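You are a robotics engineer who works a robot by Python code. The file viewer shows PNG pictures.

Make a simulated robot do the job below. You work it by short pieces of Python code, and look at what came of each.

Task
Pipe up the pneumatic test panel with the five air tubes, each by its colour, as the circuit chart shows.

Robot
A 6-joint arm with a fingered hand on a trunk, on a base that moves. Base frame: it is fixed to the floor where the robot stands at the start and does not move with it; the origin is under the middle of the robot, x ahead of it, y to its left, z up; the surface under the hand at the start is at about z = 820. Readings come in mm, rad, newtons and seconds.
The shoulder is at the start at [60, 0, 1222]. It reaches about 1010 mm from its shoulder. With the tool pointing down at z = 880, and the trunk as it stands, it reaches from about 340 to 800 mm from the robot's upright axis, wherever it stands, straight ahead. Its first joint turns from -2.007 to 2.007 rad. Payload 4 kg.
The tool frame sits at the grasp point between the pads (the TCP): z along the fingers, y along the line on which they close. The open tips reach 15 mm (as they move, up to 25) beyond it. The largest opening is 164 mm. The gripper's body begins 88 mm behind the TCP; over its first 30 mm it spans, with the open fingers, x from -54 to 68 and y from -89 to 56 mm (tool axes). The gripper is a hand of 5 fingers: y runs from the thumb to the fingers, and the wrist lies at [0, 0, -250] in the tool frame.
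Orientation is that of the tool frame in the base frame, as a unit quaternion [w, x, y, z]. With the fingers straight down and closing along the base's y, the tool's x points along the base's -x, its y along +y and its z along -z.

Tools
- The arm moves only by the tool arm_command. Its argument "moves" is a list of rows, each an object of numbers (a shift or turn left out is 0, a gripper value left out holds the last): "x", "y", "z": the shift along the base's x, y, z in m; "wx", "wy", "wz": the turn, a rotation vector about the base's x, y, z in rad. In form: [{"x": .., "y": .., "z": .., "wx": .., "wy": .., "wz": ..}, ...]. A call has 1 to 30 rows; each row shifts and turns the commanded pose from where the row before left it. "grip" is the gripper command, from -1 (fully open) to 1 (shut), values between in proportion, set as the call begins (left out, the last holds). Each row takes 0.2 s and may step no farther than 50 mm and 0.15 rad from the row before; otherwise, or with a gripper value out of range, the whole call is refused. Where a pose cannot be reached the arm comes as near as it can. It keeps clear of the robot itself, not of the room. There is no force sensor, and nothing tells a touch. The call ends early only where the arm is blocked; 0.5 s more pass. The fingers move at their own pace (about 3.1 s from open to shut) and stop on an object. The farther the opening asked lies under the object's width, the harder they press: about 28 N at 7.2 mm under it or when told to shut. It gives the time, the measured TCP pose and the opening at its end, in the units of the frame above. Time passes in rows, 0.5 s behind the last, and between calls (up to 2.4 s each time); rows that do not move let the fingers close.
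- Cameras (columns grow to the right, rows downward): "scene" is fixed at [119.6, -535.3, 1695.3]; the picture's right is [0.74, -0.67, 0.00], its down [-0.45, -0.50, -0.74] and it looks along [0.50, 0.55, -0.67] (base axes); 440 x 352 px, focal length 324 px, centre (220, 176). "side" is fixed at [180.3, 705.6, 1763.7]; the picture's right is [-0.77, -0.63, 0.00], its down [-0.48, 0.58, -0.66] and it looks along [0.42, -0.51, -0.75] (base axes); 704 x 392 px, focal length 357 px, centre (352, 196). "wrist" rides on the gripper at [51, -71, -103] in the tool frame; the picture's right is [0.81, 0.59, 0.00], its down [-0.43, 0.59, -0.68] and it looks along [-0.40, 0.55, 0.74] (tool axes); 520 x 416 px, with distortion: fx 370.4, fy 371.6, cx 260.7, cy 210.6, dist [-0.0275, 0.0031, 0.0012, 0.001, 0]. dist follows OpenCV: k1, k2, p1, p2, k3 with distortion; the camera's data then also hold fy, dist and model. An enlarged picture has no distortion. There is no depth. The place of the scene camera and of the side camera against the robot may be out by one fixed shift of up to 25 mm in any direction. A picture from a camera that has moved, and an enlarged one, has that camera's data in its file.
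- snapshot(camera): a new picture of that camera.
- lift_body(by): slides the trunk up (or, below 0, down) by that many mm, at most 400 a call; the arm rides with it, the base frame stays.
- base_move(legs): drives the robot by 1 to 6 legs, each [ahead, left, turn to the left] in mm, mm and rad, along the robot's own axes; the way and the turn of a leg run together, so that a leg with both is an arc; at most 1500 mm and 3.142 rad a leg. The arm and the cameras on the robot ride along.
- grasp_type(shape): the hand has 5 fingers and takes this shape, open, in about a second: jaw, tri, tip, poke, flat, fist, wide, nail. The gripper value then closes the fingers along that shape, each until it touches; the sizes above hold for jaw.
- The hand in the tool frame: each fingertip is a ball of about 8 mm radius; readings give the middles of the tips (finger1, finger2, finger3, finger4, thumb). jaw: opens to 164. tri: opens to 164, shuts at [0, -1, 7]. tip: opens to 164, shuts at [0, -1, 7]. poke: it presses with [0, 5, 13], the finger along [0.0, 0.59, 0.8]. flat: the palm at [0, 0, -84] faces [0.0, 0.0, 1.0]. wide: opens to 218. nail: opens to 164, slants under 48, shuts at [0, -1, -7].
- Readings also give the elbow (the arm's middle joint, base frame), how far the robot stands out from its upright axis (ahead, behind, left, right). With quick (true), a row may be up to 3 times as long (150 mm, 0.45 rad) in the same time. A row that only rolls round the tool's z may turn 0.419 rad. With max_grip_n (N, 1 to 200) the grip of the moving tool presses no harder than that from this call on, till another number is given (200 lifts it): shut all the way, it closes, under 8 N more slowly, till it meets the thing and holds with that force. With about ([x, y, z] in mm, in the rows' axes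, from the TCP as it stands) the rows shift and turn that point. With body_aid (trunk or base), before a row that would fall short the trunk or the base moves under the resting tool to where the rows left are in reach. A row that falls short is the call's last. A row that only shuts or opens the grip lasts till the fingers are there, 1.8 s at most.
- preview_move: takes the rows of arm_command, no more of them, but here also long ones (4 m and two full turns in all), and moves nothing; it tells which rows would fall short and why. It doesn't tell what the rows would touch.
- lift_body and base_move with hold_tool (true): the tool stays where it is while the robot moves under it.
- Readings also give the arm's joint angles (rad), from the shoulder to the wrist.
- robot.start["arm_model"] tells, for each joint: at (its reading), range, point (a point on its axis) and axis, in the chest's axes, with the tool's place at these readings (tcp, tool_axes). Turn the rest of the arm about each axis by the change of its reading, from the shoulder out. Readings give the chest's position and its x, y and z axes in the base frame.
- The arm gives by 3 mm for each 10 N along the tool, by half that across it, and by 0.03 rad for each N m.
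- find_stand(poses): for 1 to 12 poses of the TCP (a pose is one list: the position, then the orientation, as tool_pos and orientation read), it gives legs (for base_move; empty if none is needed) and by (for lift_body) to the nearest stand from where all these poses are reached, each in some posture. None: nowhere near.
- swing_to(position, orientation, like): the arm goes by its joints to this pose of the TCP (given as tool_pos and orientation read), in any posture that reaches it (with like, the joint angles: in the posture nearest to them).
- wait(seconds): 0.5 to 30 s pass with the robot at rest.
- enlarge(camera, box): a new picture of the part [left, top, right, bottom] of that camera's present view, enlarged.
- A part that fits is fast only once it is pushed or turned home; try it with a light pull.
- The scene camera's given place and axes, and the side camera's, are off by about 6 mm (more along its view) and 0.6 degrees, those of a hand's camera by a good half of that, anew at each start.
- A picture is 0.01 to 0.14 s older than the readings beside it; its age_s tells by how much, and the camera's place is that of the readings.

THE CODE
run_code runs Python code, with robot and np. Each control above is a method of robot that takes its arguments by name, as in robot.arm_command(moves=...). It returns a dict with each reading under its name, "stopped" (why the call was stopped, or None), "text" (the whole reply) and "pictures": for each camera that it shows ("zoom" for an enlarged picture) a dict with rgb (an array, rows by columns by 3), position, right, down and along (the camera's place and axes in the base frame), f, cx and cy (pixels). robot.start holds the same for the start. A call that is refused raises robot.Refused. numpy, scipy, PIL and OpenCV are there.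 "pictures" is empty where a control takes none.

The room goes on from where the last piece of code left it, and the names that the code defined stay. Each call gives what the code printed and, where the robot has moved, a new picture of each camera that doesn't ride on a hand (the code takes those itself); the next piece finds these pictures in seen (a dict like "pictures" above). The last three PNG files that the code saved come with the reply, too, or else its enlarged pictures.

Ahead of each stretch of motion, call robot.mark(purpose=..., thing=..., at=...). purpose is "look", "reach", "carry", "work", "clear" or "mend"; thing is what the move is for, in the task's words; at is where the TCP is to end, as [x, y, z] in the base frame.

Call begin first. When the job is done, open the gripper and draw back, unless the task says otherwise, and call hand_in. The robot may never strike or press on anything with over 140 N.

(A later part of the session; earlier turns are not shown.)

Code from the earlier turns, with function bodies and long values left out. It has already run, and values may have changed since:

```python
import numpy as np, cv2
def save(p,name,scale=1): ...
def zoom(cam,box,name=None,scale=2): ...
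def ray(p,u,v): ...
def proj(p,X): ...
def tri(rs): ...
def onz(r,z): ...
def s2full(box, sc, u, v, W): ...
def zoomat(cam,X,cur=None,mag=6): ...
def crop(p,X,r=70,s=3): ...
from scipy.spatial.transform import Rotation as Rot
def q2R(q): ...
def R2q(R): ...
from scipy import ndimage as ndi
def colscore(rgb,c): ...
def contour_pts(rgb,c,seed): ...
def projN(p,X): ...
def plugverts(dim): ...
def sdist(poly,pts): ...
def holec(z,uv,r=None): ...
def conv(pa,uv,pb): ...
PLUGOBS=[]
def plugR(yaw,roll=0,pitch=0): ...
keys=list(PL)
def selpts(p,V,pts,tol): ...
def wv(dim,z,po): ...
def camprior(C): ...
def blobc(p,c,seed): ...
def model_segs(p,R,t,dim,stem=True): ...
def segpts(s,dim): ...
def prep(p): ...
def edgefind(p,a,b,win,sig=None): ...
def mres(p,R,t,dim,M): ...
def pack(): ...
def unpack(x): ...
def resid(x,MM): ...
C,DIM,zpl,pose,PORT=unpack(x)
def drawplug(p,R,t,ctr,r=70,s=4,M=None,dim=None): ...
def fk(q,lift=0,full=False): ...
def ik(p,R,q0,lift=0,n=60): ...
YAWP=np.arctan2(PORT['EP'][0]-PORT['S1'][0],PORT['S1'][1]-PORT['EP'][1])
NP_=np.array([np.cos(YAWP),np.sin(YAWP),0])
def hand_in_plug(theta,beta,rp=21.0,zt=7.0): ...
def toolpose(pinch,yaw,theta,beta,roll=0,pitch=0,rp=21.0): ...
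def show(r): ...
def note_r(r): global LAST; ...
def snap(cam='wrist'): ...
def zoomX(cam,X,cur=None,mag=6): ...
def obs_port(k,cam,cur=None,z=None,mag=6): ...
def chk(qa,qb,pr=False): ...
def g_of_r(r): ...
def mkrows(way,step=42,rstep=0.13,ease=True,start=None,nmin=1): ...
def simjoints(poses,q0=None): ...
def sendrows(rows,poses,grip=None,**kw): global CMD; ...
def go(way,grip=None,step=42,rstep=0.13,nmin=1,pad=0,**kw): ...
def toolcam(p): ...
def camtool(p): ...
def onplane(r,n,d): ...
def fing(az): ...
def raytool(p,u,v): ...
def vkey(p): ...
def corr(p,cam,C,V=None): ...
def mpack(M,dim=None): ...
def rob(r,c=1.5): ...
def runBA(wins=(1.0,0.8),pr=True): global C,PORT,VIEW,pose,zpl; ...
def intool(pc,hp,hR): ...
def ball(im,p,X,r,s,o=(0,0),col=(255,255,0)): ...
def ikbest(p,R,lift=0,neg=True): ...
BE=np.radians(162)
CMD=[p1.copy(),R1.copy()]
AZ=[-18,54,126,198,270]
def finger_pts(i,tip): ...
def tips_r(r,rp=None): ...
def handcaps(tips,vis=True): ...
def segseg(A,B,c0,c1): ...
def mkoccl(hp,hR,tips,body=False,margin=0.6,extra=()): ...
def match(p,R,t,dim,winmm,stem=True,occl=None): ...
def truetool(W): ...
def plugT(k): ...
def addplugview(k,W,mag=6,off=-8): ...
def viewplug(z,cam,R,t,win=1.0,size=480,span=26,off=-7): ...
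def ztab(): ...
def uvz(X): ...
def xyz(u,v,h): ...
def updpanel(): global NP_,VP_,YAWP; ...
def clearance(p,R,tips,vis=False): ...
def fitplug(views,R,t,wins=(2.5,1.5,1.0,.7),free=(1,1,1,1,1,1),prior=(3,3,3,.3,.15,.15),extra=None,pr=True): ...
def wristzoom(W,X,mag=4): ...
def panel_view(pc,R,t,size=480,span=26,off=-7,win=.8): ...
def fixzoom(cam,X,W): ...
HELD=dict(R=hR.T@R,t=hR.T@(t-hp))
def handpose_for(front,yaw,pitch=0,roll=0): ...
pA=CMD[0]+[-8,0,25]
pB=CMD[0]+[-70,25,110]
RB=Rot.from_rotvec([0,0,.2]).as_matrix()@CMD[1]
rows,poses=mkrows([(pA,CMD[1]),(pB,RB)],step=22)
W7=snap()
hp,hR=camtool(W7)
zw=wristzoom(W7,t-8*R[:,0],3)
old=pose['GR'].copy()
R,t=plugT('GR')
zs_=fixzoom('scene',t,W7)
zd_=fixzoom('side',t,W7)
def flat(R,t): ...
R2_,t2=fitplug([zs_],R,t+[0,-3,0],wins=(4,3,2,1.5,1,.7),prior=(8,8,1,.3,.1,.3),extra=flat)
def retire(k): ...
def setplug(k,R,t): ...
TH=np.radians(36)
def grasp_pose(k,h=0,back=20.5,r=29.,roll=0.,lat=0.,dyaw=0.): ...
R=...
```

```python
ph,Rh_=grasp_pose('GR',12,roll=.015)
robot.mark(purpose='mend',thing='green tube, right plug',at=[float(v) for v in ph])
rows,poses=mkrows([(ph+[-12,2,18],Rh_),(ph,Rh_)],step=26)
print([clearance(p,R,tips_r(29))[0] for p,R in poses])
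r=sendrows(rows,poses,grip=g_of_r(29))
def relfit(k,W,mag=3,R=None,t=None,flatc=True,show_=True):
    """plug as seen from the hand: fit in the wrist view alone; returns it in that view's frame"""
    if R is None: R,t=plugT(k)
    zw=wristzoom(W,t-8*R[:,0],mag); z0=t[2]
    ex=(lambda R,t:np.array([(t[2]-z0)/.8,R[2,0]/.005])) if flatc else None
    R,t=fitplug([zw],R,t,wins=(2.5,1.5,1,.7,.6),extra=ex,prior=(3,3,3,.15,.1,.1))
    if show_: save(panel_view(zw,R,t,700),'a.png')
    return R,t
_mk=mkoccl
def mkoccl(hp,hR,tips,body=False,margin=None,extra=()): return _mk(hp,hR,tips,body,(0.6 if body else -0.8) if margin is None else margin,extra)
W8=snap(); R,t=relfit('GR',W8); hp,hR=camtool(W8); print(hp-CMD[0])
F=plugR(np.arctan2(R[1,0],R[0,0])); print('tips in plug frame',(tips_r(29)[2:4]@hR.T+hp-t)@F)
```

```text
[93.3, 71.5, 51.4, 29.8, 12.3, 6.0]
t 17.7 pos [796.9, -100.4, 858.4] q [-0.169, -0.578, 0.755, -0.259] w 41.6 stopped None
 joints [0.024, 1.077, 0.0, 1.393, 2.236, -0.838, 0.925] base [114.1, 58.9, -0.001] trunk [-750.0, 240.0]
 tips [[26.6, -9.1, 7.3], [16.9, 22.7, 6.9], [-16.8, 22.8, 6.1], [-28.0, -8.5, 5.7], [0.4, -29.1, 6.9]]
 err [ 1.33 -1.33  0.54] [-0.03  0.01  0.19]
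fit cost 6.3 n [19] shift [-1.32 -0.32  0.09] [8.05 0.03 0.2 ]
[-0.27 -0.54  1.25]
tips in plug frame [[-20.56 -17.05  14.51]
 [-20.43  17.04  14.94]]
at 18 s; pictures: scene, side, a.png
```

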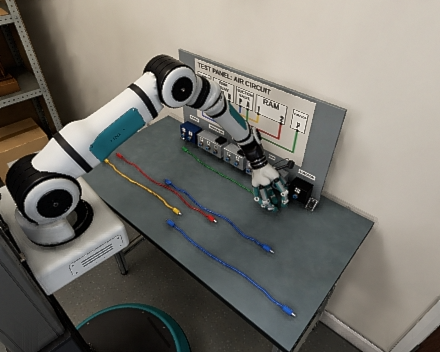

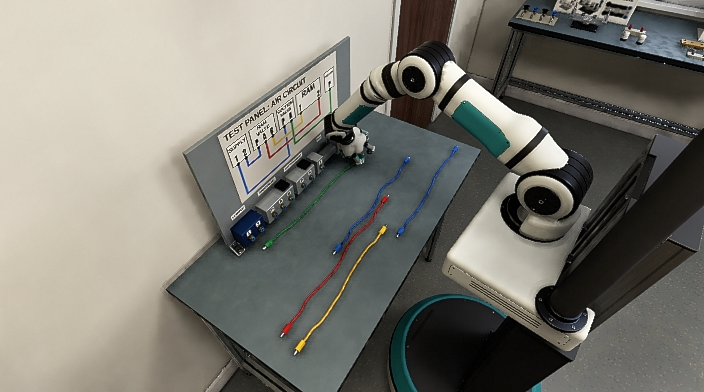

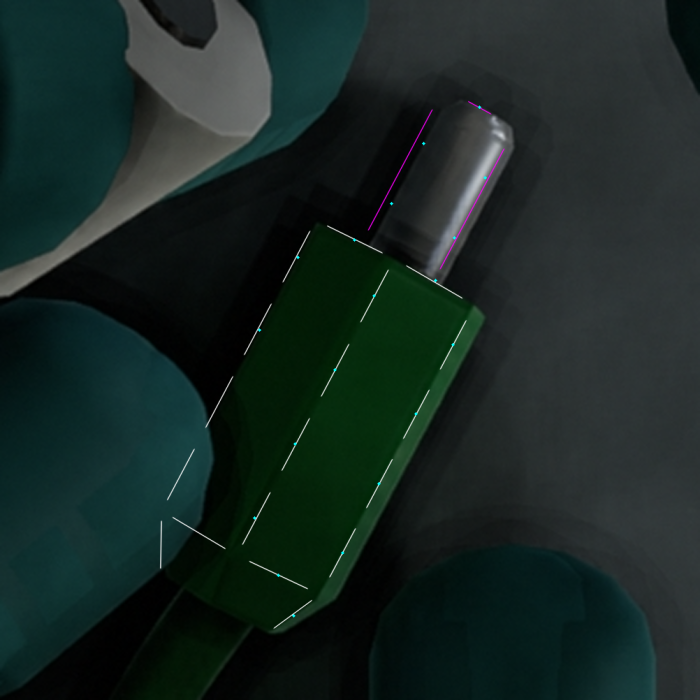

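```python
CURCOL='G'
def chroma(pr,c):
    r,g,b=pr[...,0],pr[...,1],pr[...,2]; s=r+g+b+12
    if c=='Y': return (np.minimum(r,g*1.3)-b)/s/0.42
    if c=='R': return (r-np.maximum(g,b))/s/0.55
    if c=='G': return (g-np.maximum(r,b))/s/0.42
    return (b-g)/s/0.28
def edgefind2(p,a,b,win,kind,inside,sc,col):
    im=prep(p); d=b-a; L=np.linalg.norm(d)
    if L<1.5: return None
    n=np.array([-d[1],d[0]])/L
    if n@((a+b)/2-inside)<0: n=-n
    dd=max(1.5,.35*sc); pad=dd+1.5
    ts=np.arange(-win-pad,win+pad+.01,.25); ss=np.linspace(0,1,max(3,int(L)))
    X=a+ss[:,None,None]*d+ts[None,:,None]*n-0.5
    if X[...,0].min()<0 or X[...,1].min()<0 or X[...,0].max()>im.shape[1]-1 or X[...,1].max()>im.shape[0]-1: return None
    pr=cv2.remap(im,X[...,0].astype(np.float32),X[...,1].astype(np.float32),cv2.INTER_CUBIC).mean(0)
    ch=np.clip(chroma((pr/16)**2-10,col),0,1)
    g=ndi.gaussian_filter1d(pr,max(2.5,.45*sc),axis=0,order=1)*4*max(1,.2*sc)
    Y=g@np.array([.299,.587,.114]); m=np.sqrt(Y**2+0.3*((g-Y[:,None])**2).sum(1))
    k=int(dd*4); best=None
    for i in range(int(pad*4),len(ts)-int(pad*4)):
        if m[i]>=m[i-1] and m[i]>m[i+1] and m[i]>1.0:
            ci,co=ch[i-k],ch[i+k]
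            if kind=='sil': f=np.clip((ci-co-.1)/.4,0,1)
            elif kind=='int': f=float(min(ci,co)>.45)
            elif kind=='fr': f=float(max(ci,co)>.4)
            else: f=1.
            s_=f*min(m[i],12)**.7*np.exp(-.5*(ts[i]/win*1.3)**2)
            if f>.2 and (best is None or s_>best[0]):
                o=.5*(m[i-1]-m[i+1])/(m[i-1]-2*m[i]+m[i+1]); best=(s_,ts[i]+o*.25,m[i])
    if best is None: return None
    return (a+b)/2+n*best[1],n,best[2]
def model_segs(p,R,t,dim,stem=True):
    Rh,L1,L2,Rb,Ls,rs=dim; V=plugverts(dim); c=R.T@(p['position']-t); nc=np.linalg.norm(c)
    a=(np.arange(6)+.5)*np.pi/3
    n1=np.c_[np.zeros(6),np.cos(a),np.sin(a)]; n2=np.c_[np.full(6,-(Rh-Rb)*.866/L2),np.cos(a),np.sin(a)]
    v1=[(n1[i]@(c-V[i]))/nc for i in range(6)]; v2=[(n2[i]@(c-V[6+i]))/nc/np.linalg.norm(n2[i]) for i in range(6)]
    vf=c[0]/nc; S=[]; thr=max(.12,3/(p['f']/nc*7.4))
    def add(i,j,n,kind):
        for m in range(n): S.append((i,j,m/n+.12/n,(m+1)/n-.12/n,kind))
    for i in range(6):
        A,B=v1[i-1],v1[i]
        if max(A,B)>0 and min(A,B)<=0: add(i,i+6,4,'sil')
        elif min(A,B)>thr: add(i,i+6,4,'int')
        A,B=v2[i-1],v2[i]
        if max(A,B)>0.1 and min(A,B)<0: add(i+6,i+12,1,'sil')
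        if max(v1[i],vf)>0.15: add(i,(i+1)%6,1,'sil' if min(v1[i],vf)<0 else 'fr')
        if max(v1[i],v2[i])>0.15: add(i+6,(i+1)%6+6,1,'sil' if min(v1[i],v2[i])<0 else 'int')
    ph=np.arctan2(c[2],c[1]); out=[('b',)+s for s in S]
    if stem:
        x0=max(0.5,-c[0]/np.hypot(c[1],c[2])*np.sqrt(max(Rh**2-rs**2,0))+1)
        if x0<Ls-3:
            for sg in(-1,1):
                for m in range(3):
                    out.append(('s',ph+sg*np.pi/2,x0+(Ls-1.3-x0)*m/3,x0+(Ls-1.3-x0)*(m+1)/3,0,'stem'))
        out.append(('t',ph+(np.pi if c[0]>0 else 0),0,0,0,'tip'))
    return out
def match(p,R,t,dim,winmm,stem=True,occl=None):
    occl=occl or p.get('occl'); col=p.get('col',CURCOL)
    sc=p['f']/np.linalg.norm(t-p['position']); M=[]
    for s in model_segs(p,R,t,dim,stem and p.get('stem',True)):
        P_=segpts(s,dim); W_=P_@R.T+t
        if occl is not None and occl(p,W_): continue
        a,b=projN(p,W_); ins=projN(p,t+R[:,0]*(-12 if s[0]=='b' else 5))
        e=edgefind2(p,a,b,max(winmm*sc,1.5),s[-1],ins,sc,col)
        if e is not None: M.append((s,)+e)
    return M
for o in PLUGOBS: o[2]['col']=o[0][0]
R,t=relfit('GR',W8)
F=plugR(np.arctan2(R[1,0],R[0,0])); print('tips in plug frame',(tips_r(29)[2:4]@hR.T+hp-t)@F)
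```

```text
fit cost 5.6 n [20] shift [-1.32 -0.39 -0.11] [8.01 0.03 0.54]
tips in plug frame [[-20.66 -16.94  14.7 ]
 [-20.33  17.15  15.14]]
at 18 s; pictures: a.png
```

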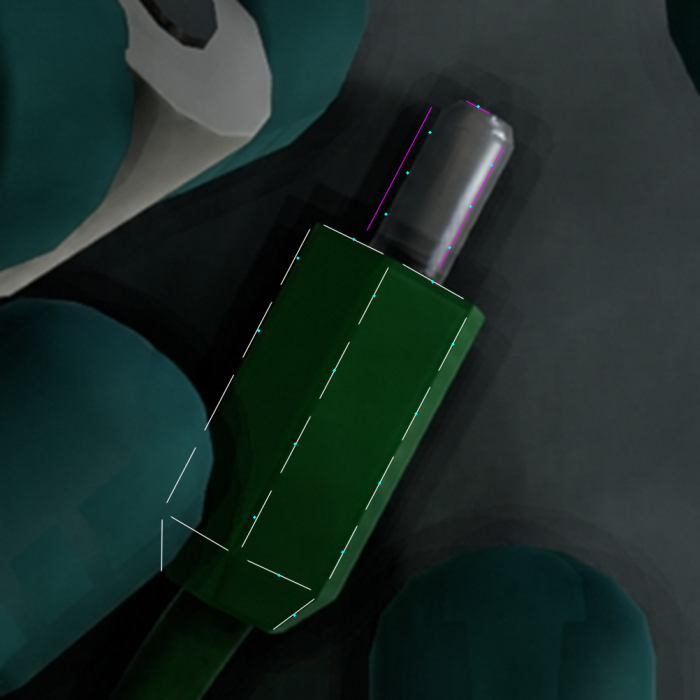

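```python
import inspect
def edgefind2(p,a,b,win,kind,inside,sc,col):
    im=prep(p); d=b-a; L=np.linalg.norm(d)
    if L<1.5: return None
    n=np.array([-d[1],d[0]])/L
    if n@((a+b)/2-inside)<0: n=-n
    dd=max(2.,.45*sc); pad=dd+1.5
    ts=np.arange(-win-pad,win+pad+.01,.25); ss=np.linspace(0,1,max(3,int(L)))
    X=a+ss[:,None,None]*d+ts[None,:,None]*n-0.5
    if X[...,0].min()<0 or X[...,1].min()<0 or X[...,0].max()>im.shape[1]-1 or X[...,1].max()>im.shape[0]-1: return None
    pr=cv2.remap(im,X[...,0].astype(np.float32),X[...,1].astype(np.float32),cv2.INTER_CUBIC).mean(0)
    ch=np.clip(chroma((pr/16)**2-10,col),0,1)
    g=ndi.gaussian_filter1d(pr,max(2.5,.45*sc),axis=0,order=1)*4*max(1,.2*sc)
    Y=g@np.array([.299,.587,.114]); m=np.sqrt(Y**2+0.3*((g-Y[:,None])**2).sum(1))
    k=int(dd*4); best=None
    for i in range(int(pad*4),len(ts)-int(pad*4)):
        if m[i]>=m[i-1] and m[i]>m[i+1] and m[i]>1.0:
            ci,co=ch[i-k],ch[i+k]
            if kind=='sil': f=float(ci>.28 and co<(.27 if sc>4 else .5) and co<ci-.15)
            elif kind=='int': f=float(min(ci,co)>.3)
            elif kind=='fr': f=float(max(ci,co)>.3)
            elif kind=='stem': f=float(Y[i]<0 or not p.get('darkbg',False))
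            else: f=1.
            s_=f*min(m[i],8)**.7*np.exp(-.5*(ts[i]/win*1.3)**2)
            if f>.2 and (best is None or s_>best[0]):
                o=.5*(m[i-1]-m[i+1])/(m[i-1]-2*m[i]+m[i+1]); best=(s_,ts[i]+o*.25,m[i])
    if best is None: return None
    return (a+b)/2+n*best[1],n,best[2]
R,t=relfit('GR',W8)
F=plugR(np.arctan2(R[1,0],R[0,0])); TP=(tips_r(29)[2:4]@hR.T+hp-t)@F; print('tips in plug frame',TP)
```

```text
fit cost 9.7 n [27] shift [-1.34 -0.86  0.58] [-1.17  0.02  0.29]
tips in plug frame [[-20.57 -16.49  14.03]
 [-20.38  17.6   14.47]]
at 18 s; pictures: a.png
```

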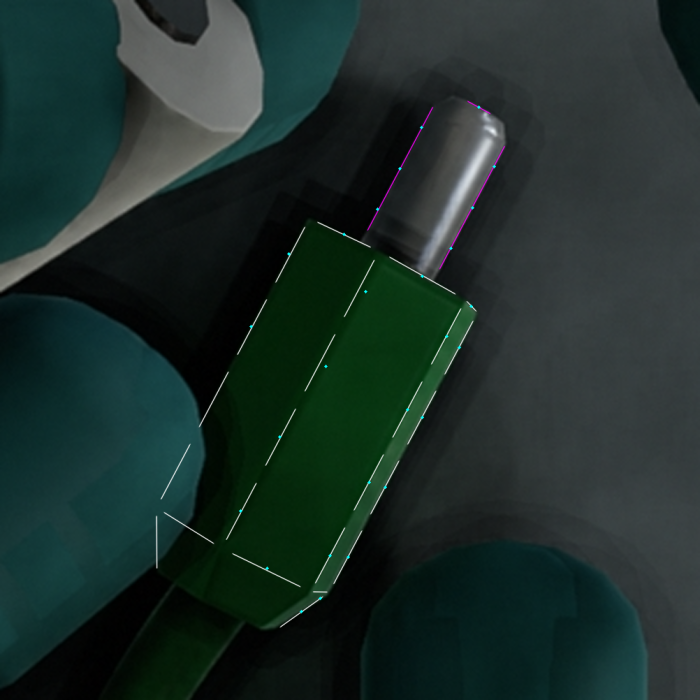

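```python
m=TP.mean(0)
tgt=CMD[0]+F@np.array([-21.5-m[0],-m[1],1.55-m[2]-2.8])
robot.mark(purpose='mend',thing='green tube, right plug',at=[float(v) for v in tgt])
r=go([(tgt,CMD[1])],step=6)
def tiprep():
    print(' r,lat,z:',[(round(float(tp@fing(AZ[i])[0]),1),round(float(tp@fing(AZ[i])[1]),1),float(tp[2])) for i,tp in enumerate(np.array(LAST['fingertips']))])
tiprep()
W9=snap(); R,t=relfit('GR',W9); hp,hR=camtool(W9); print(hp-CMD[0])
F=plugR(np.arctan2(R[1,0],R[0,0])); print('tips in plug frame',(np.array(LAST['fingertips'])[2:4]@hR.T+hp-t)@F)
save(zoomX('scene',t),'b.png',2.5)
```

```text
t 18.9 pos [794.6, -97.3, 845.7] q [-0.169, -0.578, 0.756, -0.258] w 41.6 stopped None
 joints [0.021, 1.105, 0.0, 1.381, 2.229, -0.827, 0.942] base [114.1, 59.0, -0.001] trunk [-750.0, 240.0]
 tips [[26.6, -9.1, 7.3], [16.9, 22.7, 6.9], [-13.9, 22.9, 5.1], [-24.9, -8.2, 6.2], [0.4, -29.1, 6.9]]
 err [-0.36  0.77  3.34] [0.09 0.06 0.1 ]
 r,lat,z: [(28.1, -0.4, 7.3), (28.3, -0.3, 6.9), (26.7, -2.2, 5.1), (26.2, 0.1, 6.2), (29.1, 0.4, 6.9)]
fit cost 9.4 n [24] shift [-0.5  -2.28  0.85] [-0.53 -0.02  0.46]
[-2.03  0.9   4.24]
tips in plug frame [[-22.56 -17.76   4.67]
 [-22.37  15.23   3.71]]
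at 19 s; pictures: scene, side, a.png, b.png
```

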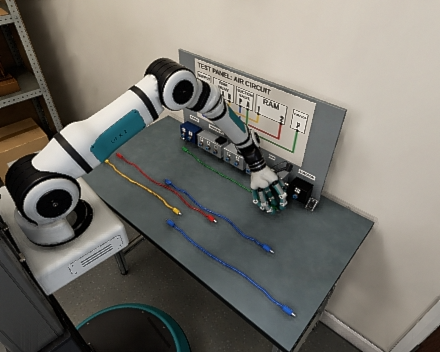

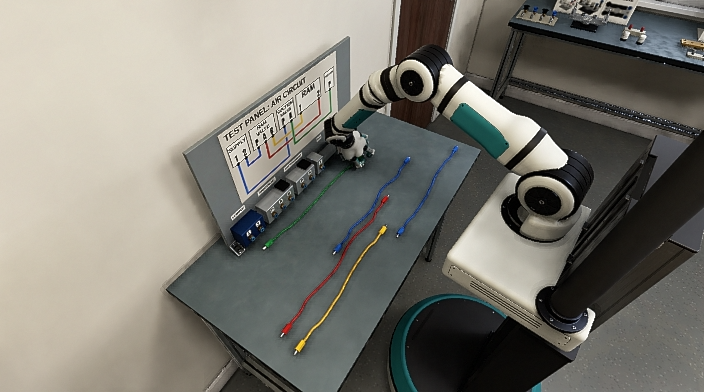

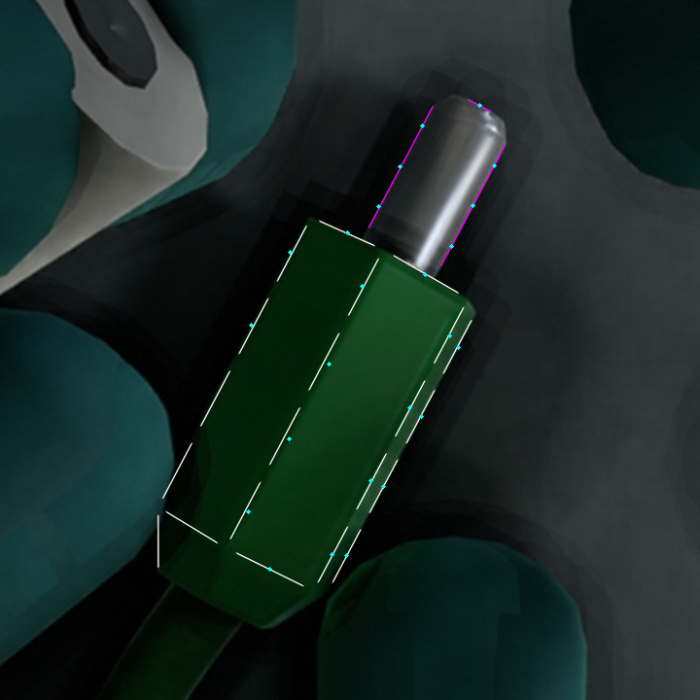

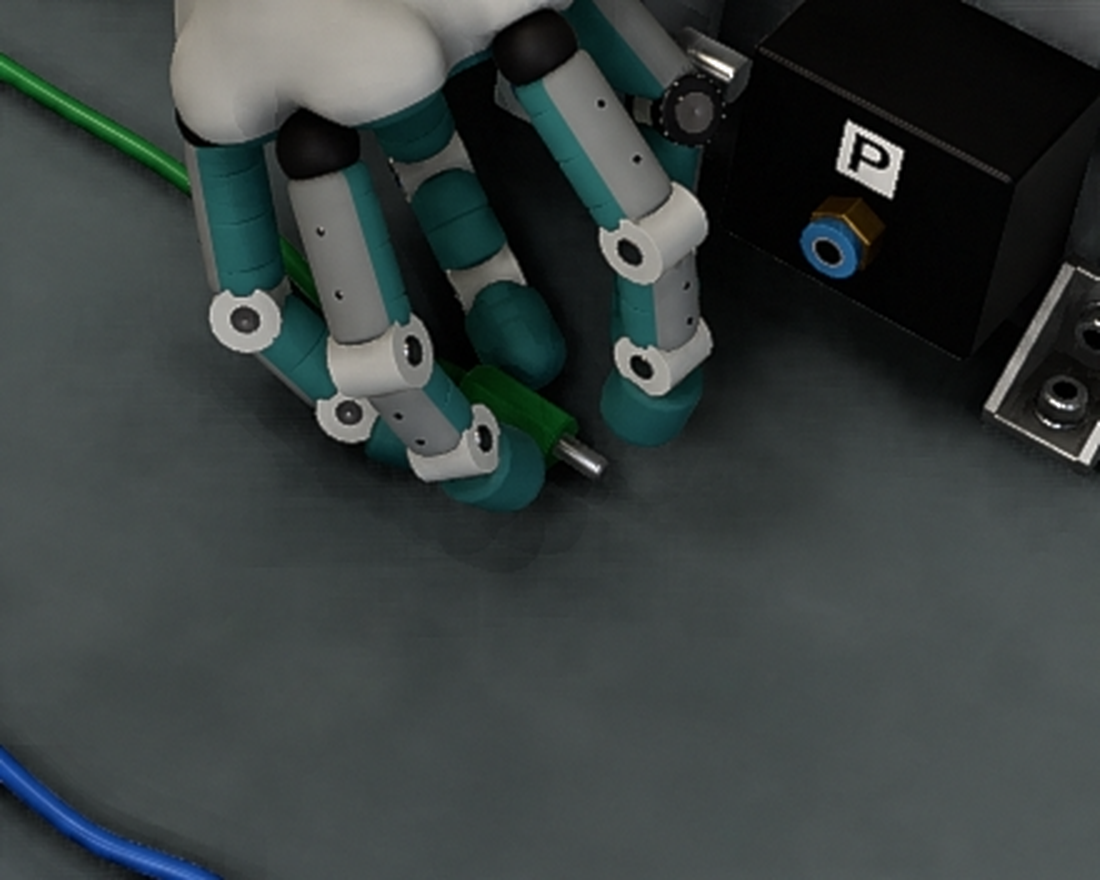

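```python
robot.mark(purpose='mend',thing='green tube, right plug',at=[float(v) for v in CMD[0]-[0,0,3]])
rows=[{'z':-0.002},{'z':-0.001},{'x':0.0}]
r=sendrows(rows,[(CMD[0]-[0,0,3],CMD[1])],grip=g_of_r(18.5)); tiprep()
W10=snap(); hp,hR=camtool(W10); print(hp-CMD[0])
R,t=plugT('GR'); zs_=fixzoom('scene',t,W10); zw=wristzoom(W10,t-8*R[:,0],3)
Rs,ts=fitplug([zs_],R,t+4*R[:,0],wins=(4,3,2,1.5,1,.7),prior=(8,2,2,.5,.1,.1))
print(ts-t,np.degrees(Rot.from_matrix(Rs).as_euler('ZYX')))
save(np.hstack([panel_view(zw,Rs,ts,700),panel_view(zs_,Rs,ts,700,span=35)]),'a.png')
```

```text
t 20.0 pos [795.6, -98.5, 840.5] q [-0.169, -0.577, 0.756, -0.258] w 21.4 stopped None
 joints [0.023, 1.117, 0.0, 1.372, 2.225, -0.826, 0.948] base [114.2, 58.9, -0.001] trunk [-750.0, 240.0]
 tips [[11.8, -5.2, 3.7], [7.6, 9.8, 2.0], [-5.1, 14.7, 3.7], [-12.8, -8.0, 3.8], [-0.4, -14.3, 5.4]]
 err [ 0.64 -0.43  1.14] [0.07 0.03 0.01]
 r,lat,z: [(12.8, -1.3, 3.7), (12.4, -0.4, 2.0), (14.9, -4.5, 3.7), (14.6, 3.7, 3.8), (14.3, -0.4, 5.4)]
[-0.27 -0.22  0.84]
fit cost 1.4 n [10] shift [-1.33 -1.19 -0.95] [6.06 1.08 3.25]
[-0.17 -2.66 -1.19] [-83.72   0.84   7.2 ]
at 20 s; pictures: scene, side, a.png
```

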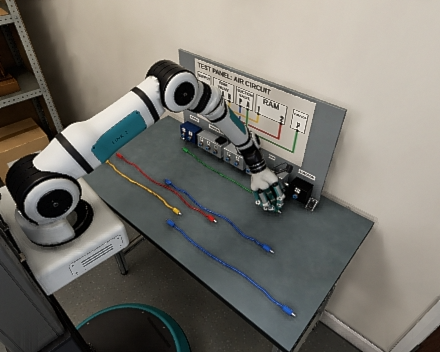

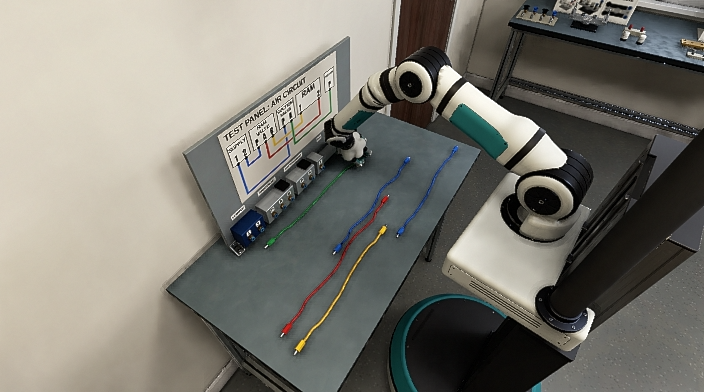

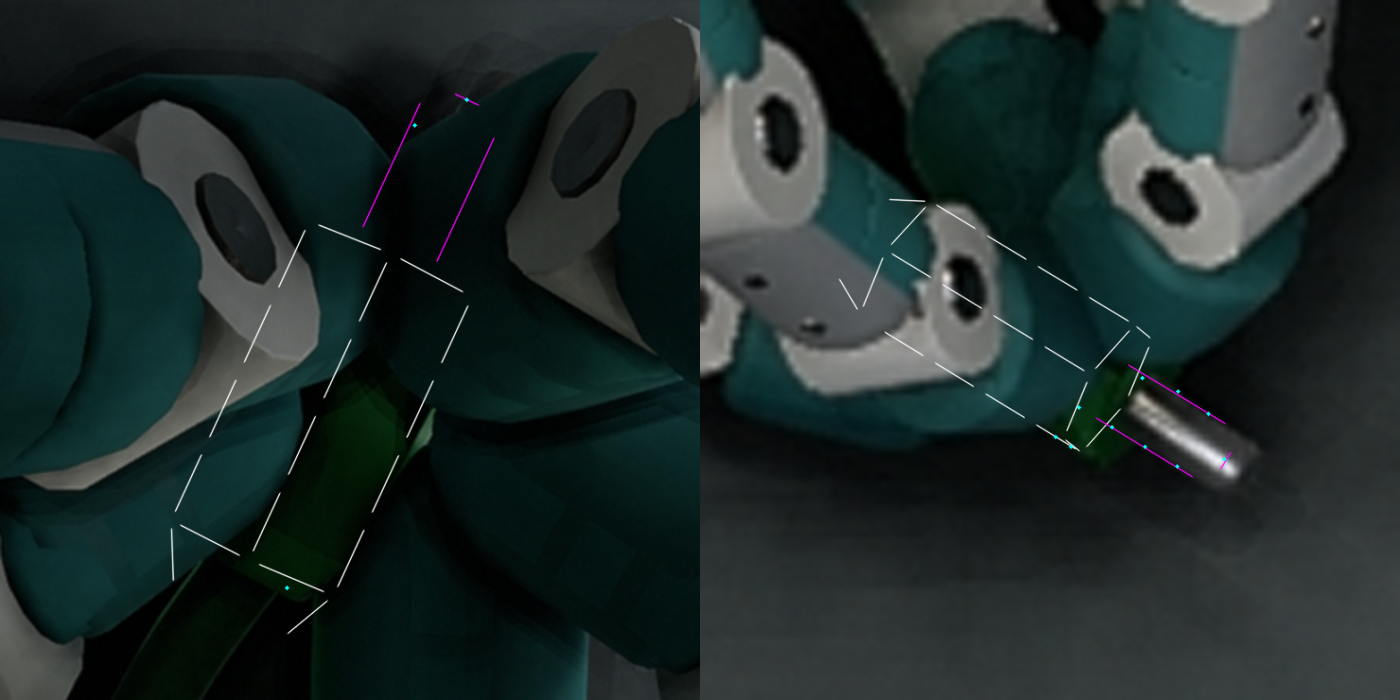

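```python
A_=zoomX('scene',t)
robot.mark(purpose='mend',thing='green tube, right plug',at=[float(v) for v in CMD[0]+[0,0,8]])
r=go([(CMD[0]+[0,0,8],CMD[1])],step=4); tiprep()
B_=zoomX('scene',t); W11=snap(); zw2=wristzoom(W11,t-8*R[:,0]+[0,0,8],3)
def cr(z,X,r=50,s=7): return crop(corr(z,'scene',C) if 'A' in z or 'occl' not in z else z,X,r,s)[0]
save(np.hstack([cr(A_,t),cr(B_,t)]),'a.png')
save(np.hstack([np.clip(z['rgb']*2.0,0,255).astype(np.uint8) for z in(zw,zw2)]),'b.png',1.5)
```

```text
t 21.3 pos [795.0, -98.0, 846.3] q [-0.169, -0.577, 0.756, -0.259] w 19.9 stopped None
 joints [0.023, 1.103, 0.0, 1.381, 2.225, -0.831, 0.942] base [114.1, 58.9, -0.001] trunk [-750.0, 240.0]
 tips [[17.5, -5.9, 7.0], [10.7, 13.5, 7.1], [-12.8, 17.2, 8.7], [-20.9, -6.8, 7.7], [1.0, -17.6, 7.0]]
 err [ 0.04  0.07 -1.06] [-0.02 -0.04  0.03]
 r,lat,z: [(18.5, -0.2, 7.0), (17.2, -0.7, 7.1), (21.4, 0.2, 8.7), (22.0, 0.0, 7.7), (17.6, 1.0, 7.0)]
at 22 s; pictures: scene, side, a.png, b.png
```

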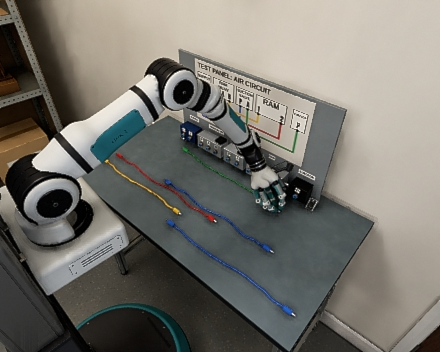

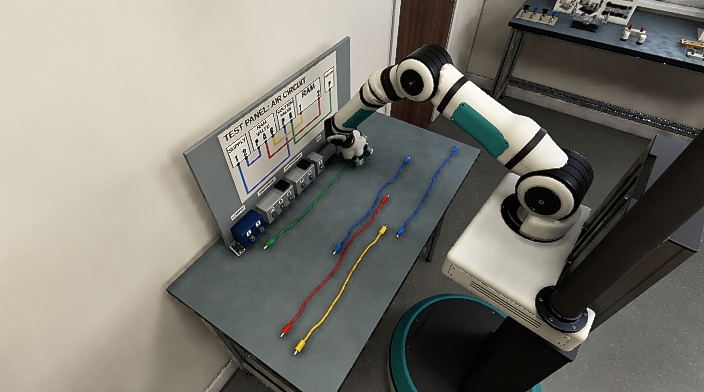

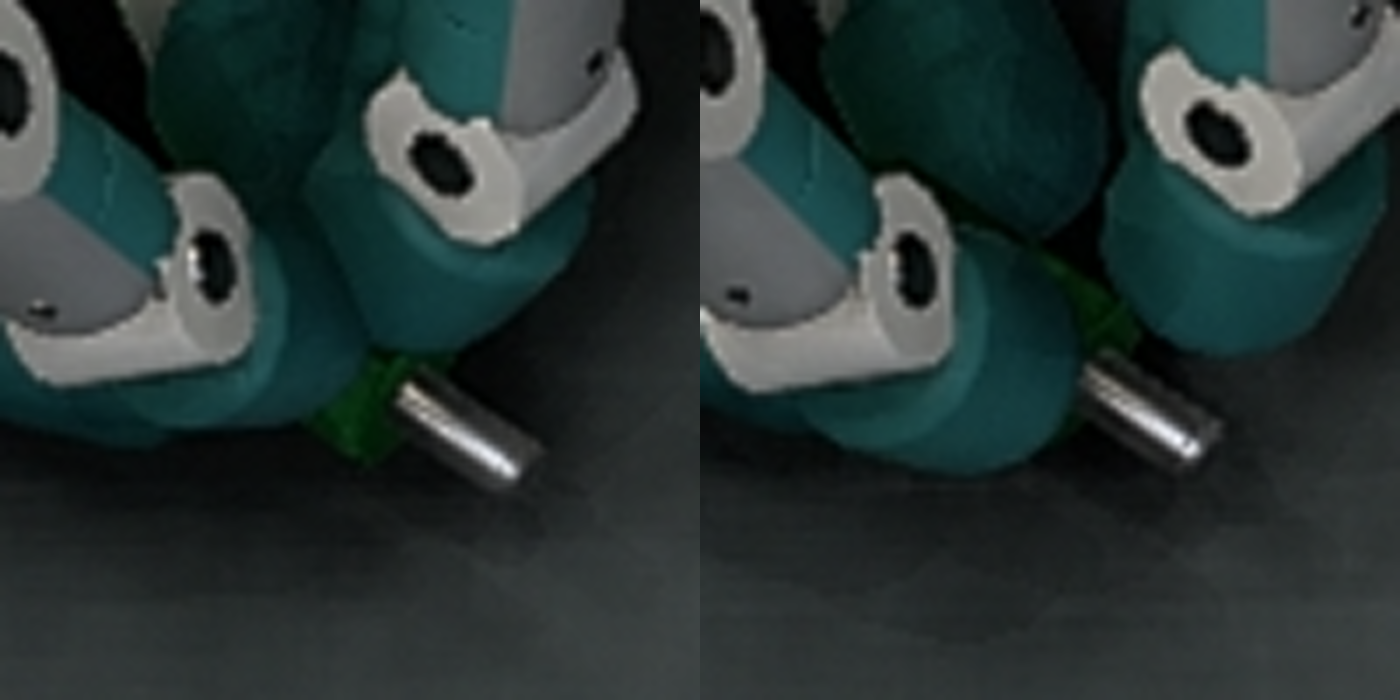

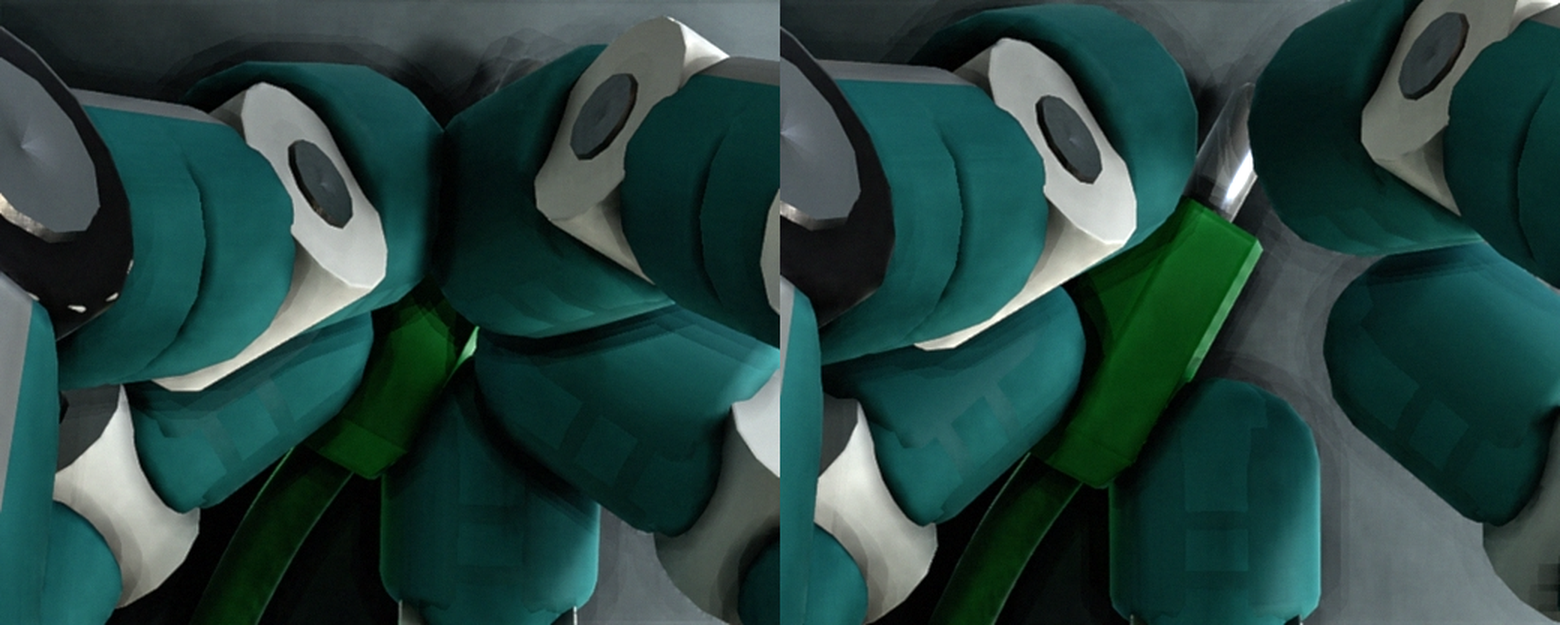

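```python
for i in range(4):
    r=robot.wait(seconds=0.5); LAST=r; print(r['t'],r['grip_width'],r['tool_pos']); tiprep()
C_=zoomX('scene',t); W12=snap(); zw3=wristzoom(W12,t-8*R[:,0]+[0,0,8],3)
save(np.hstack([cr(B_,t),cr(C_,t)]),'a.png')
save(np.hstack([np.clip(z['rgb']*2.0,0,255).astype(np.uint8) for z in(zw2,zw3)]),'b.png',1.5)
```

```text
22.3 20.6 [795.2, -97.6, 846.0]
 r,lat,z: [(18.5, -0.2, 7.0), (17.2, -0.7, 7.1), (20.6, 0.3, 6.7), (19.2, -0.4, 7.2), (17.6, 1.0, 7.0)]
22.8 20.2 [795.2, -97.5, 846.1]
 r,lat,z: [(18.5, -0.2, 7.0), (17.2, -0.7, 7.1), (20.6, 0.3, 6.7), (18.4, 0.3, 7.5), (17.6, 1.0, 7.0)]
23.3 20.2 [795.3, -97.6, 846.1]
 r,lat,z: [(18.5, -0.2, 7.0), (17.2, -0.7, 7.1), (18.5, -1.2, 7.5), (18.4, 0.3, 7.5), (17.6, 1.0, 7.0)]
23.8 20.2 [795.3, -97.6, 846.0]
 r,lat,z: [(18.5, -0.2, 7.0), (17.2, -0.7, 7.1), (18.5, -1.2, 7.5), (18.4, 0.3, 7.5), (17.6, 1.0, 7.0)]
at 24 s; pictures: scene, side, a.png, b.png
```

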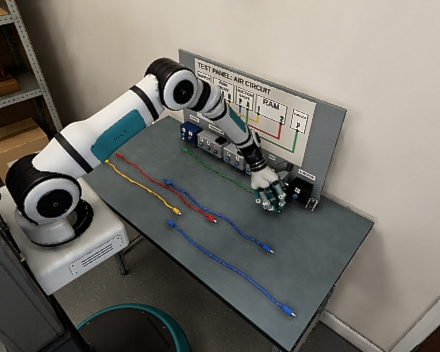

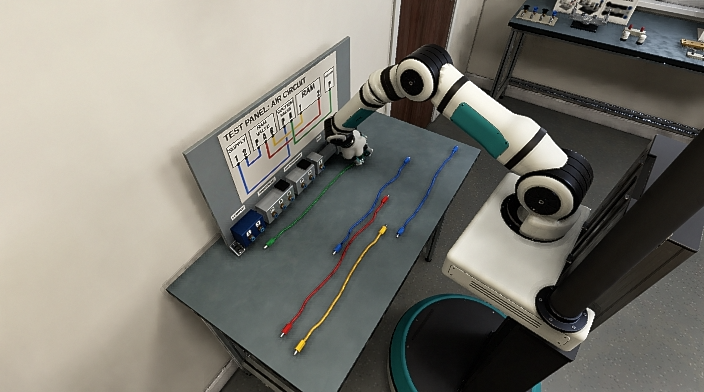

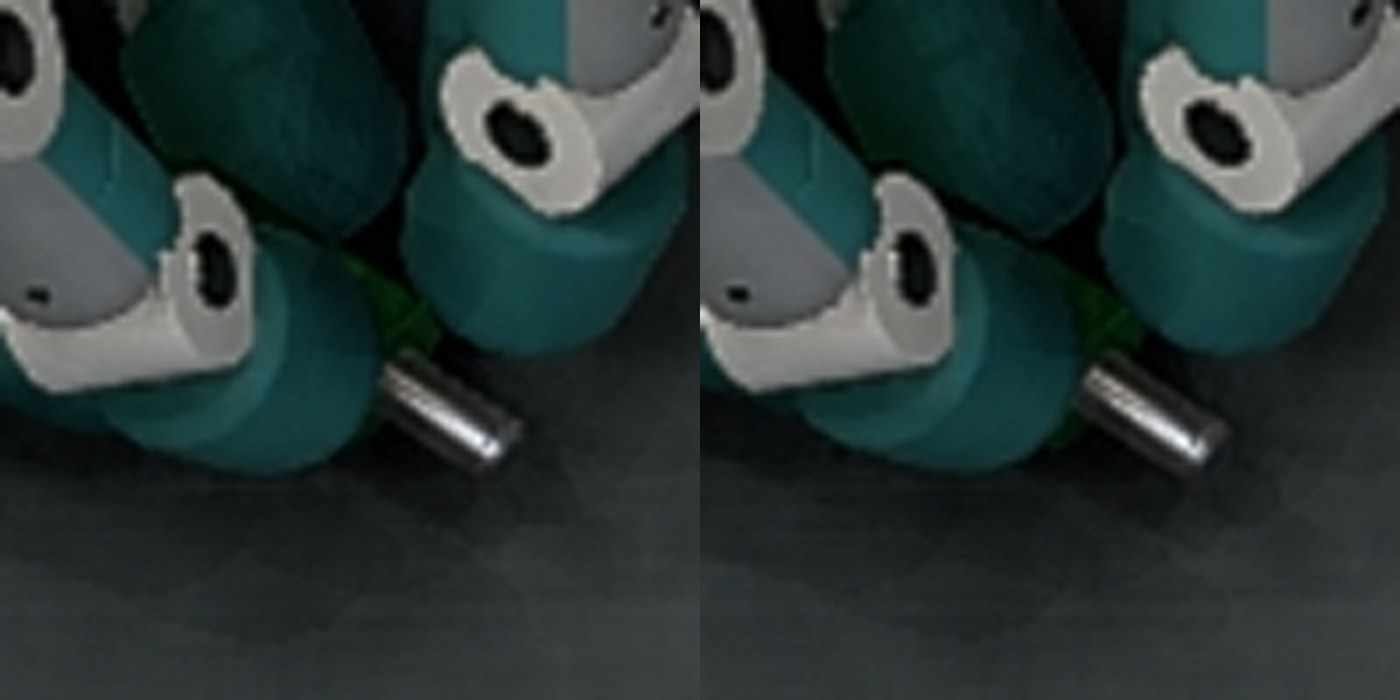

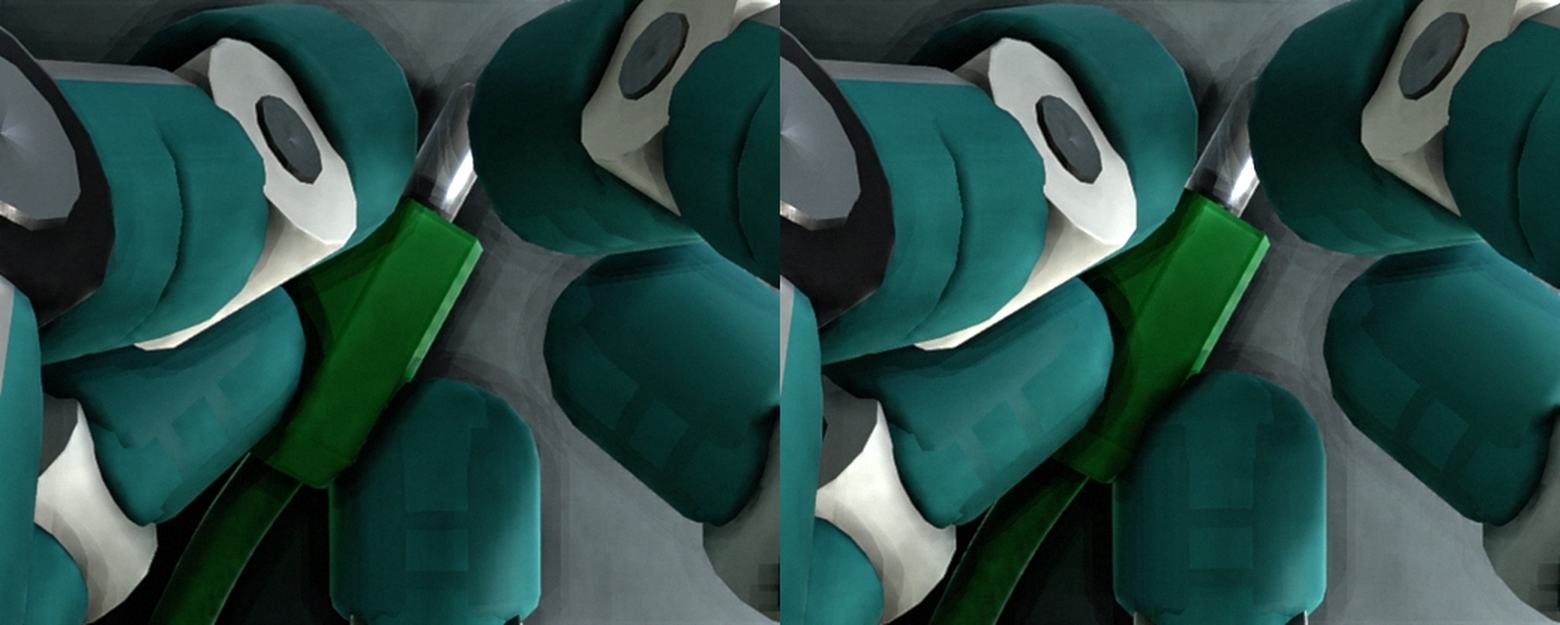

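```python
hp,hR=camtool(W12); print(hp,CMD[0])
R,t=plugT('GR'); zs_=fixzoom('scene',t,W12)
Rs,ts=fitplug([zs_],R,t+4.5*R[:,0],wins=(2,1.5,1,.7),prior=(3,2,2,.05,.1,.1),extra=flat)
print(ts-t,np.degrees(Rot.from_matrix(Rs).as_euler('ZYX')))
zw=wristzoom(W12,ts-10*R[:,0],4); zw['occl']=mkoccl(hp,hR,LAST['fingertips'],margin=-2)
Rw,tw_=fitplug([zw],Rs,ts,wins=(2.5,1.5,1,.7,.6),prior=(3,3,3,.1,.1,.1))
print(tw_-t,np.degrees(Rot.from_matrix(Rw).as_euler('ZYX')))
print('tips in plug frame',(tips_r(18.5)@hR.T+hp-tw_)@Rw)
im=panel_view(zw,Rw,tw_,800); 
save(np.hstack([np.clip(im*1.8,0,255).astype(np.uint8),panel_view(zs_,Rs,ts,800,span=35)]),'a.png')
```

```text
[794.75 -97.96 847.26] [794.96 -98.07 847.36]
fit cost 0.3 n [8] shift [-1.48  0.34  0.  ] [ 0.   -0.04 -0.91]
[ 0.26 -3.    0.01] [-87.95  -0.02   1.12]
fit cost 1.1 n [7] shift [-0.22  0.26  4.03] [ 0.75 -0.84  0.15]
[ 0.46 -2.78  4.27] [-87.83  -0.86   1.87]
tips in plug frame [[  8.05  -0.56  23.23]
 [ -2.16 -18.44  16.21]
 [-19.19 -12.19   4.21]
 [-19.51   9.55   3.81]
 [ -2.68  16.74  15.56]]
at 24 s; pictures: a.png
```

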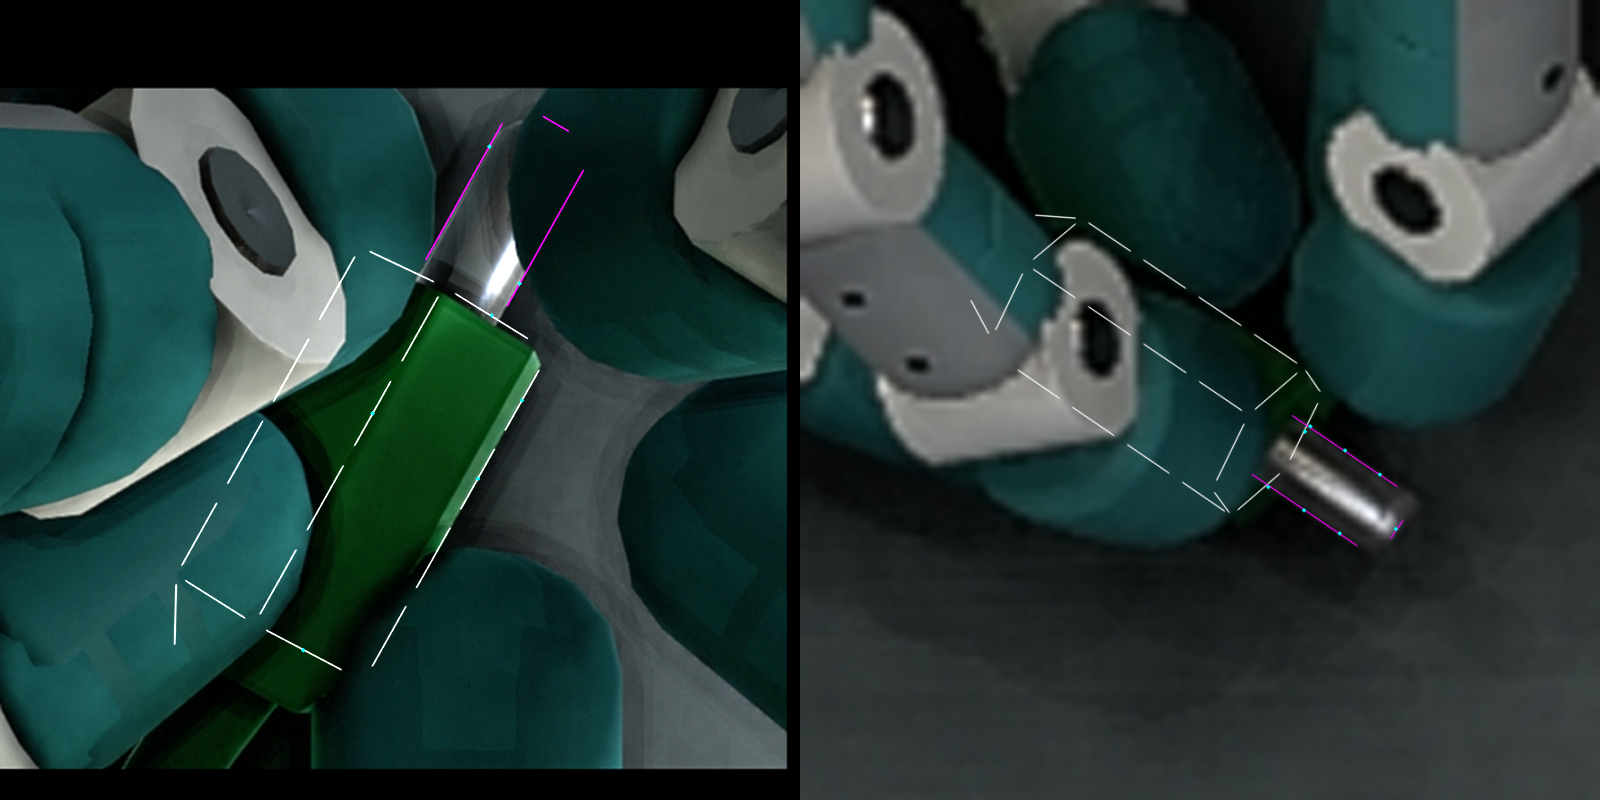

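```python
retire('GR'); setplug('GR',Rs,ts+1.0*Rs[:,0])
def ring_pose(k,h=0,xs=9.,r=23.,theta=np.radians(8),roll=0.,lat=0.,dyaw=0.):
    """front fingertip xs ahead of the sleeve's front face; rear tips' centres 8+h over the table"""
    R,t=plugT(k); F=plugR(pose[k][2]+dyaw)
    pin=t+(xs-1.809*r*np.cos(theta))*F[:,0]+lat*F[:,1]; pin[2]=ztab()+8+h
    return toolpose(pin,pose[k][2]+dyaw,theta,BE,roll=roll,rp=.809*r)
for th in(6,8,10,12):
    p,R=ring_pose('GR',0,theta=np.radians(th)); print(th,ikbest(p,R),ikbest(p,R,neg=False),clearance(p,R,tips_r(23)))
for k in keys: print(k,ikbest(*ring_pose(k)),ikbest(*ring_pose(k),neg=False))
for th in (60,75):
  for k in('S1','VA','UA','EP'):
    p,R=toolpose(PORT[k]-17*NP_,YAWP,np.radians(th),BE,rp=0); print(th,k,ikbest(p,R),clearance(p,R,tips_r(14.5)))
```

```text
6 [ 0.21  1.09  0.    1.29  2.99 -0.74  0.18] [ 0.21  1.09  0.    1.29 -0.15  0.74 -2.96] (5.1, 12, -0.0)
8 [ 0.2   1.09  0.    1.3   2.94 -0.73  0.24] [ 0.2   1.09  0.    1.3  -0.2   0.73 -2.91] (5.0, 12, -0.0)
10 [ 0.18  1.08  0.    1.31  2.88 -0.72  0.29] [ 0.18  1.08  0.    1.31 -0.26  0.72 -2.85] (4.8, 12, -0.0)
12 [ 0.17  1.08  0.    1.32  2.83 -0.72  0.35] [ 0.17  1.08  0.    1.32 -0.31  0.72 -2.8 ] (4.7, 12, -0.0)
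YL [-0.97  0.92  0.    1.67 -2.93 -0.46 -2.15] [-0.97  0.92  0.    1.67  0.21  0.46  0.99]
YR [-0.29  0.68  0.    2.28  2.56 -0.25  1.06] [-0.29  0.68  0.    2.28 -0.58  0.25 -2.08]
RL [-0.88  0.97  0.    1.56 -2.94 -0.53 -2.23] [-0.88  0.97  0.    1.56  0.2   0.53  0.91]
RR [ 0.01  0.73  0.    2.11  2.67 -0.31  0.64] [ 0.01  0.73  0.    2.11 -0.47  0.31 -2.5 ]
AL [-0.39  0.78  0.    1.99 -2.75 -0.36 -2.92] [-0.39  0.78  0.    1.99  0.39  0.36  0.22]
AR [ 0.43  0.86  0.    1.79  2.85 -0.43  0.03] [ 0.43  0.86  0.    1.79 -0.29  0.43 -3.12]
BL [ 0.    0.64  0.    2.43 -2.17 -0.17  2.37] [ 0.    0.64  0.    2.43  0.97  0.17 -0.77]
BR [ 0.83  0.88  0.    1.74  2.94 -0.41 -0.45] [ 0.83  0.88  0.    1.74 -0.2   0.41  2.69]
GL [-0.46  1.18  0.    1.12 -2.96 -0.8  -2.54] [-0.46  1.18  0.    1.12  0.18  0.8   0.6 ]
GR [ 0.2   1.09  0.    1.3   2.94 -0.73  0.24] [ 0.2   1.09  0.    1.3  -0.2   0.73 -2.91]
60 S1 [-0.73  1.05  0.    1.73  0.8  -0.77  1.58] (2.7, 2, 31.8)
60 VA [-0.46  0.98  0.    1.95  0.4  -0.85  1.79] (2.7, 2, 31.8)
60 UA [-0.1   0.95  0.    2.03 -0.01 -0.89  1.89] (2.7, 2, 31.8)
60 EP [ 0.47  1.03  0.    1.76 -0.75 -0.78  2.15] (2.7, 2, 31.8)
75 S1 [-0.76  1.18  0.    1.69  0.71 -1.1   1.71] (6.5, 2, 20.2)
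75 VA [-0.48  1.13  0.    1.91  0.37 -1.22  1.85] (6.5, 2, 20.2)
75 UA [-0.1   1.12  0.    1.99 -0.01 -1.27  1.89] (6.5, 2, 20.2)
75 EP [ 0.5   1.17  0.    1.73 -0.67 -1.12  2.04] (6.5, 2, 20.2)
at 24 s; pictures: none, as the robot has not moved
```

```python
TH1=np.radians(11.5)
ph,Rh_=ring_pose('GR',13,theta=TH1)
rows,poses=mkrows([(CMD[0]+[0,0,7],CMD[1]),(ph,Rh_)],step=10,rstep=.09)
print([clearance(p,R,tips_r(23)) for p,R in poses]); print(simjoints(poses)[0][-1]); pv=robot.preview_move(moves=rows)['text']; print(pv)
if pv.startswith('every row'):
    robot.mark(purpose='mend',thing='green tube, right plug',at=[float(v) for v in ph])
    r=sendrows(rows,poses,grip=g_of_r(23)); tiprep()
    W13=snap(); save(W13,'b.png',2); R,t=relfit('GR',W13); hp,hR=camtool(W13); print(hp-CMD[0])
    F=plugR(np.arctan2(R[1,0],R[0,0])); TP=(tips_r(23)@hR.T+hp-t)@F; print('tips in plug frame',TP); save(zoomX('scene',t),'c.png',2.5)
```

```text
[(8.4, 12, 8.7), (8.8, 9, 11.8), (7.4, 12, 12.8), (6.1, 12, 13.5), (5.3, 12, 13.7), (4.9, 12, 13.4), (4.8, 12, 13.0)]
[ 0.17  1.06  0.    1.33  2.85 -0.73  0.33  0.  ]
every row is in reach
fingertips at the last pose, as now bent (base frame): [[797.0, -115.0, 846.0], [779.0, -104.0, 844.0], [784.0, -83.0, 840.0], [806.0, -82.0, 840.0], [813.0, -102.0, 844.0]]
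t 25.7 pos [796.5, -96.7, 850.5] q [-0.057, -0.6, 0.794, -0.082] w 29.2 stopped None
 joints [0.173, 1.045, 0.0, 1.344, 2.848, -0.731, 0.323] base [114.1, 58.9, -0.001] trunk [-750.0, 240.0]
 tips [[22.9, -6.8, 6.6], [13.5, 18.0, 7.7], [-14.9, 17.4, 6.2], [-20.5, -6.0, 6.5], [-0.3, -23.1, 7.4]]
 err [ 0.49 -1.11  0.52] [ 0.04 -0.02  0.11]
 r,lat,z: [(23.9, 0.6, 6.6), (22.5, -0.3, 7.7), (22.8, 1.8, 6.2), (21.4, -0.6, 6.5), (23.1, -0.3, 7.4)]
fit cost 2.2 n [8] shift [-0.82 -0.58  0.05] [1.57 0.01 0.28]
[0.04 0.17 0.06]
tips in plug frame [[  9.65   0.49  22.82]
 [ -6.05 -21.3   19.72]
 [-31.21 -12.82  14.63]
 [-31.07  14.22  14.57]
 [ -5.81  22.44  19.64]]
at 26 s; pictures: scene, side, b.png, a.png, c.png
```

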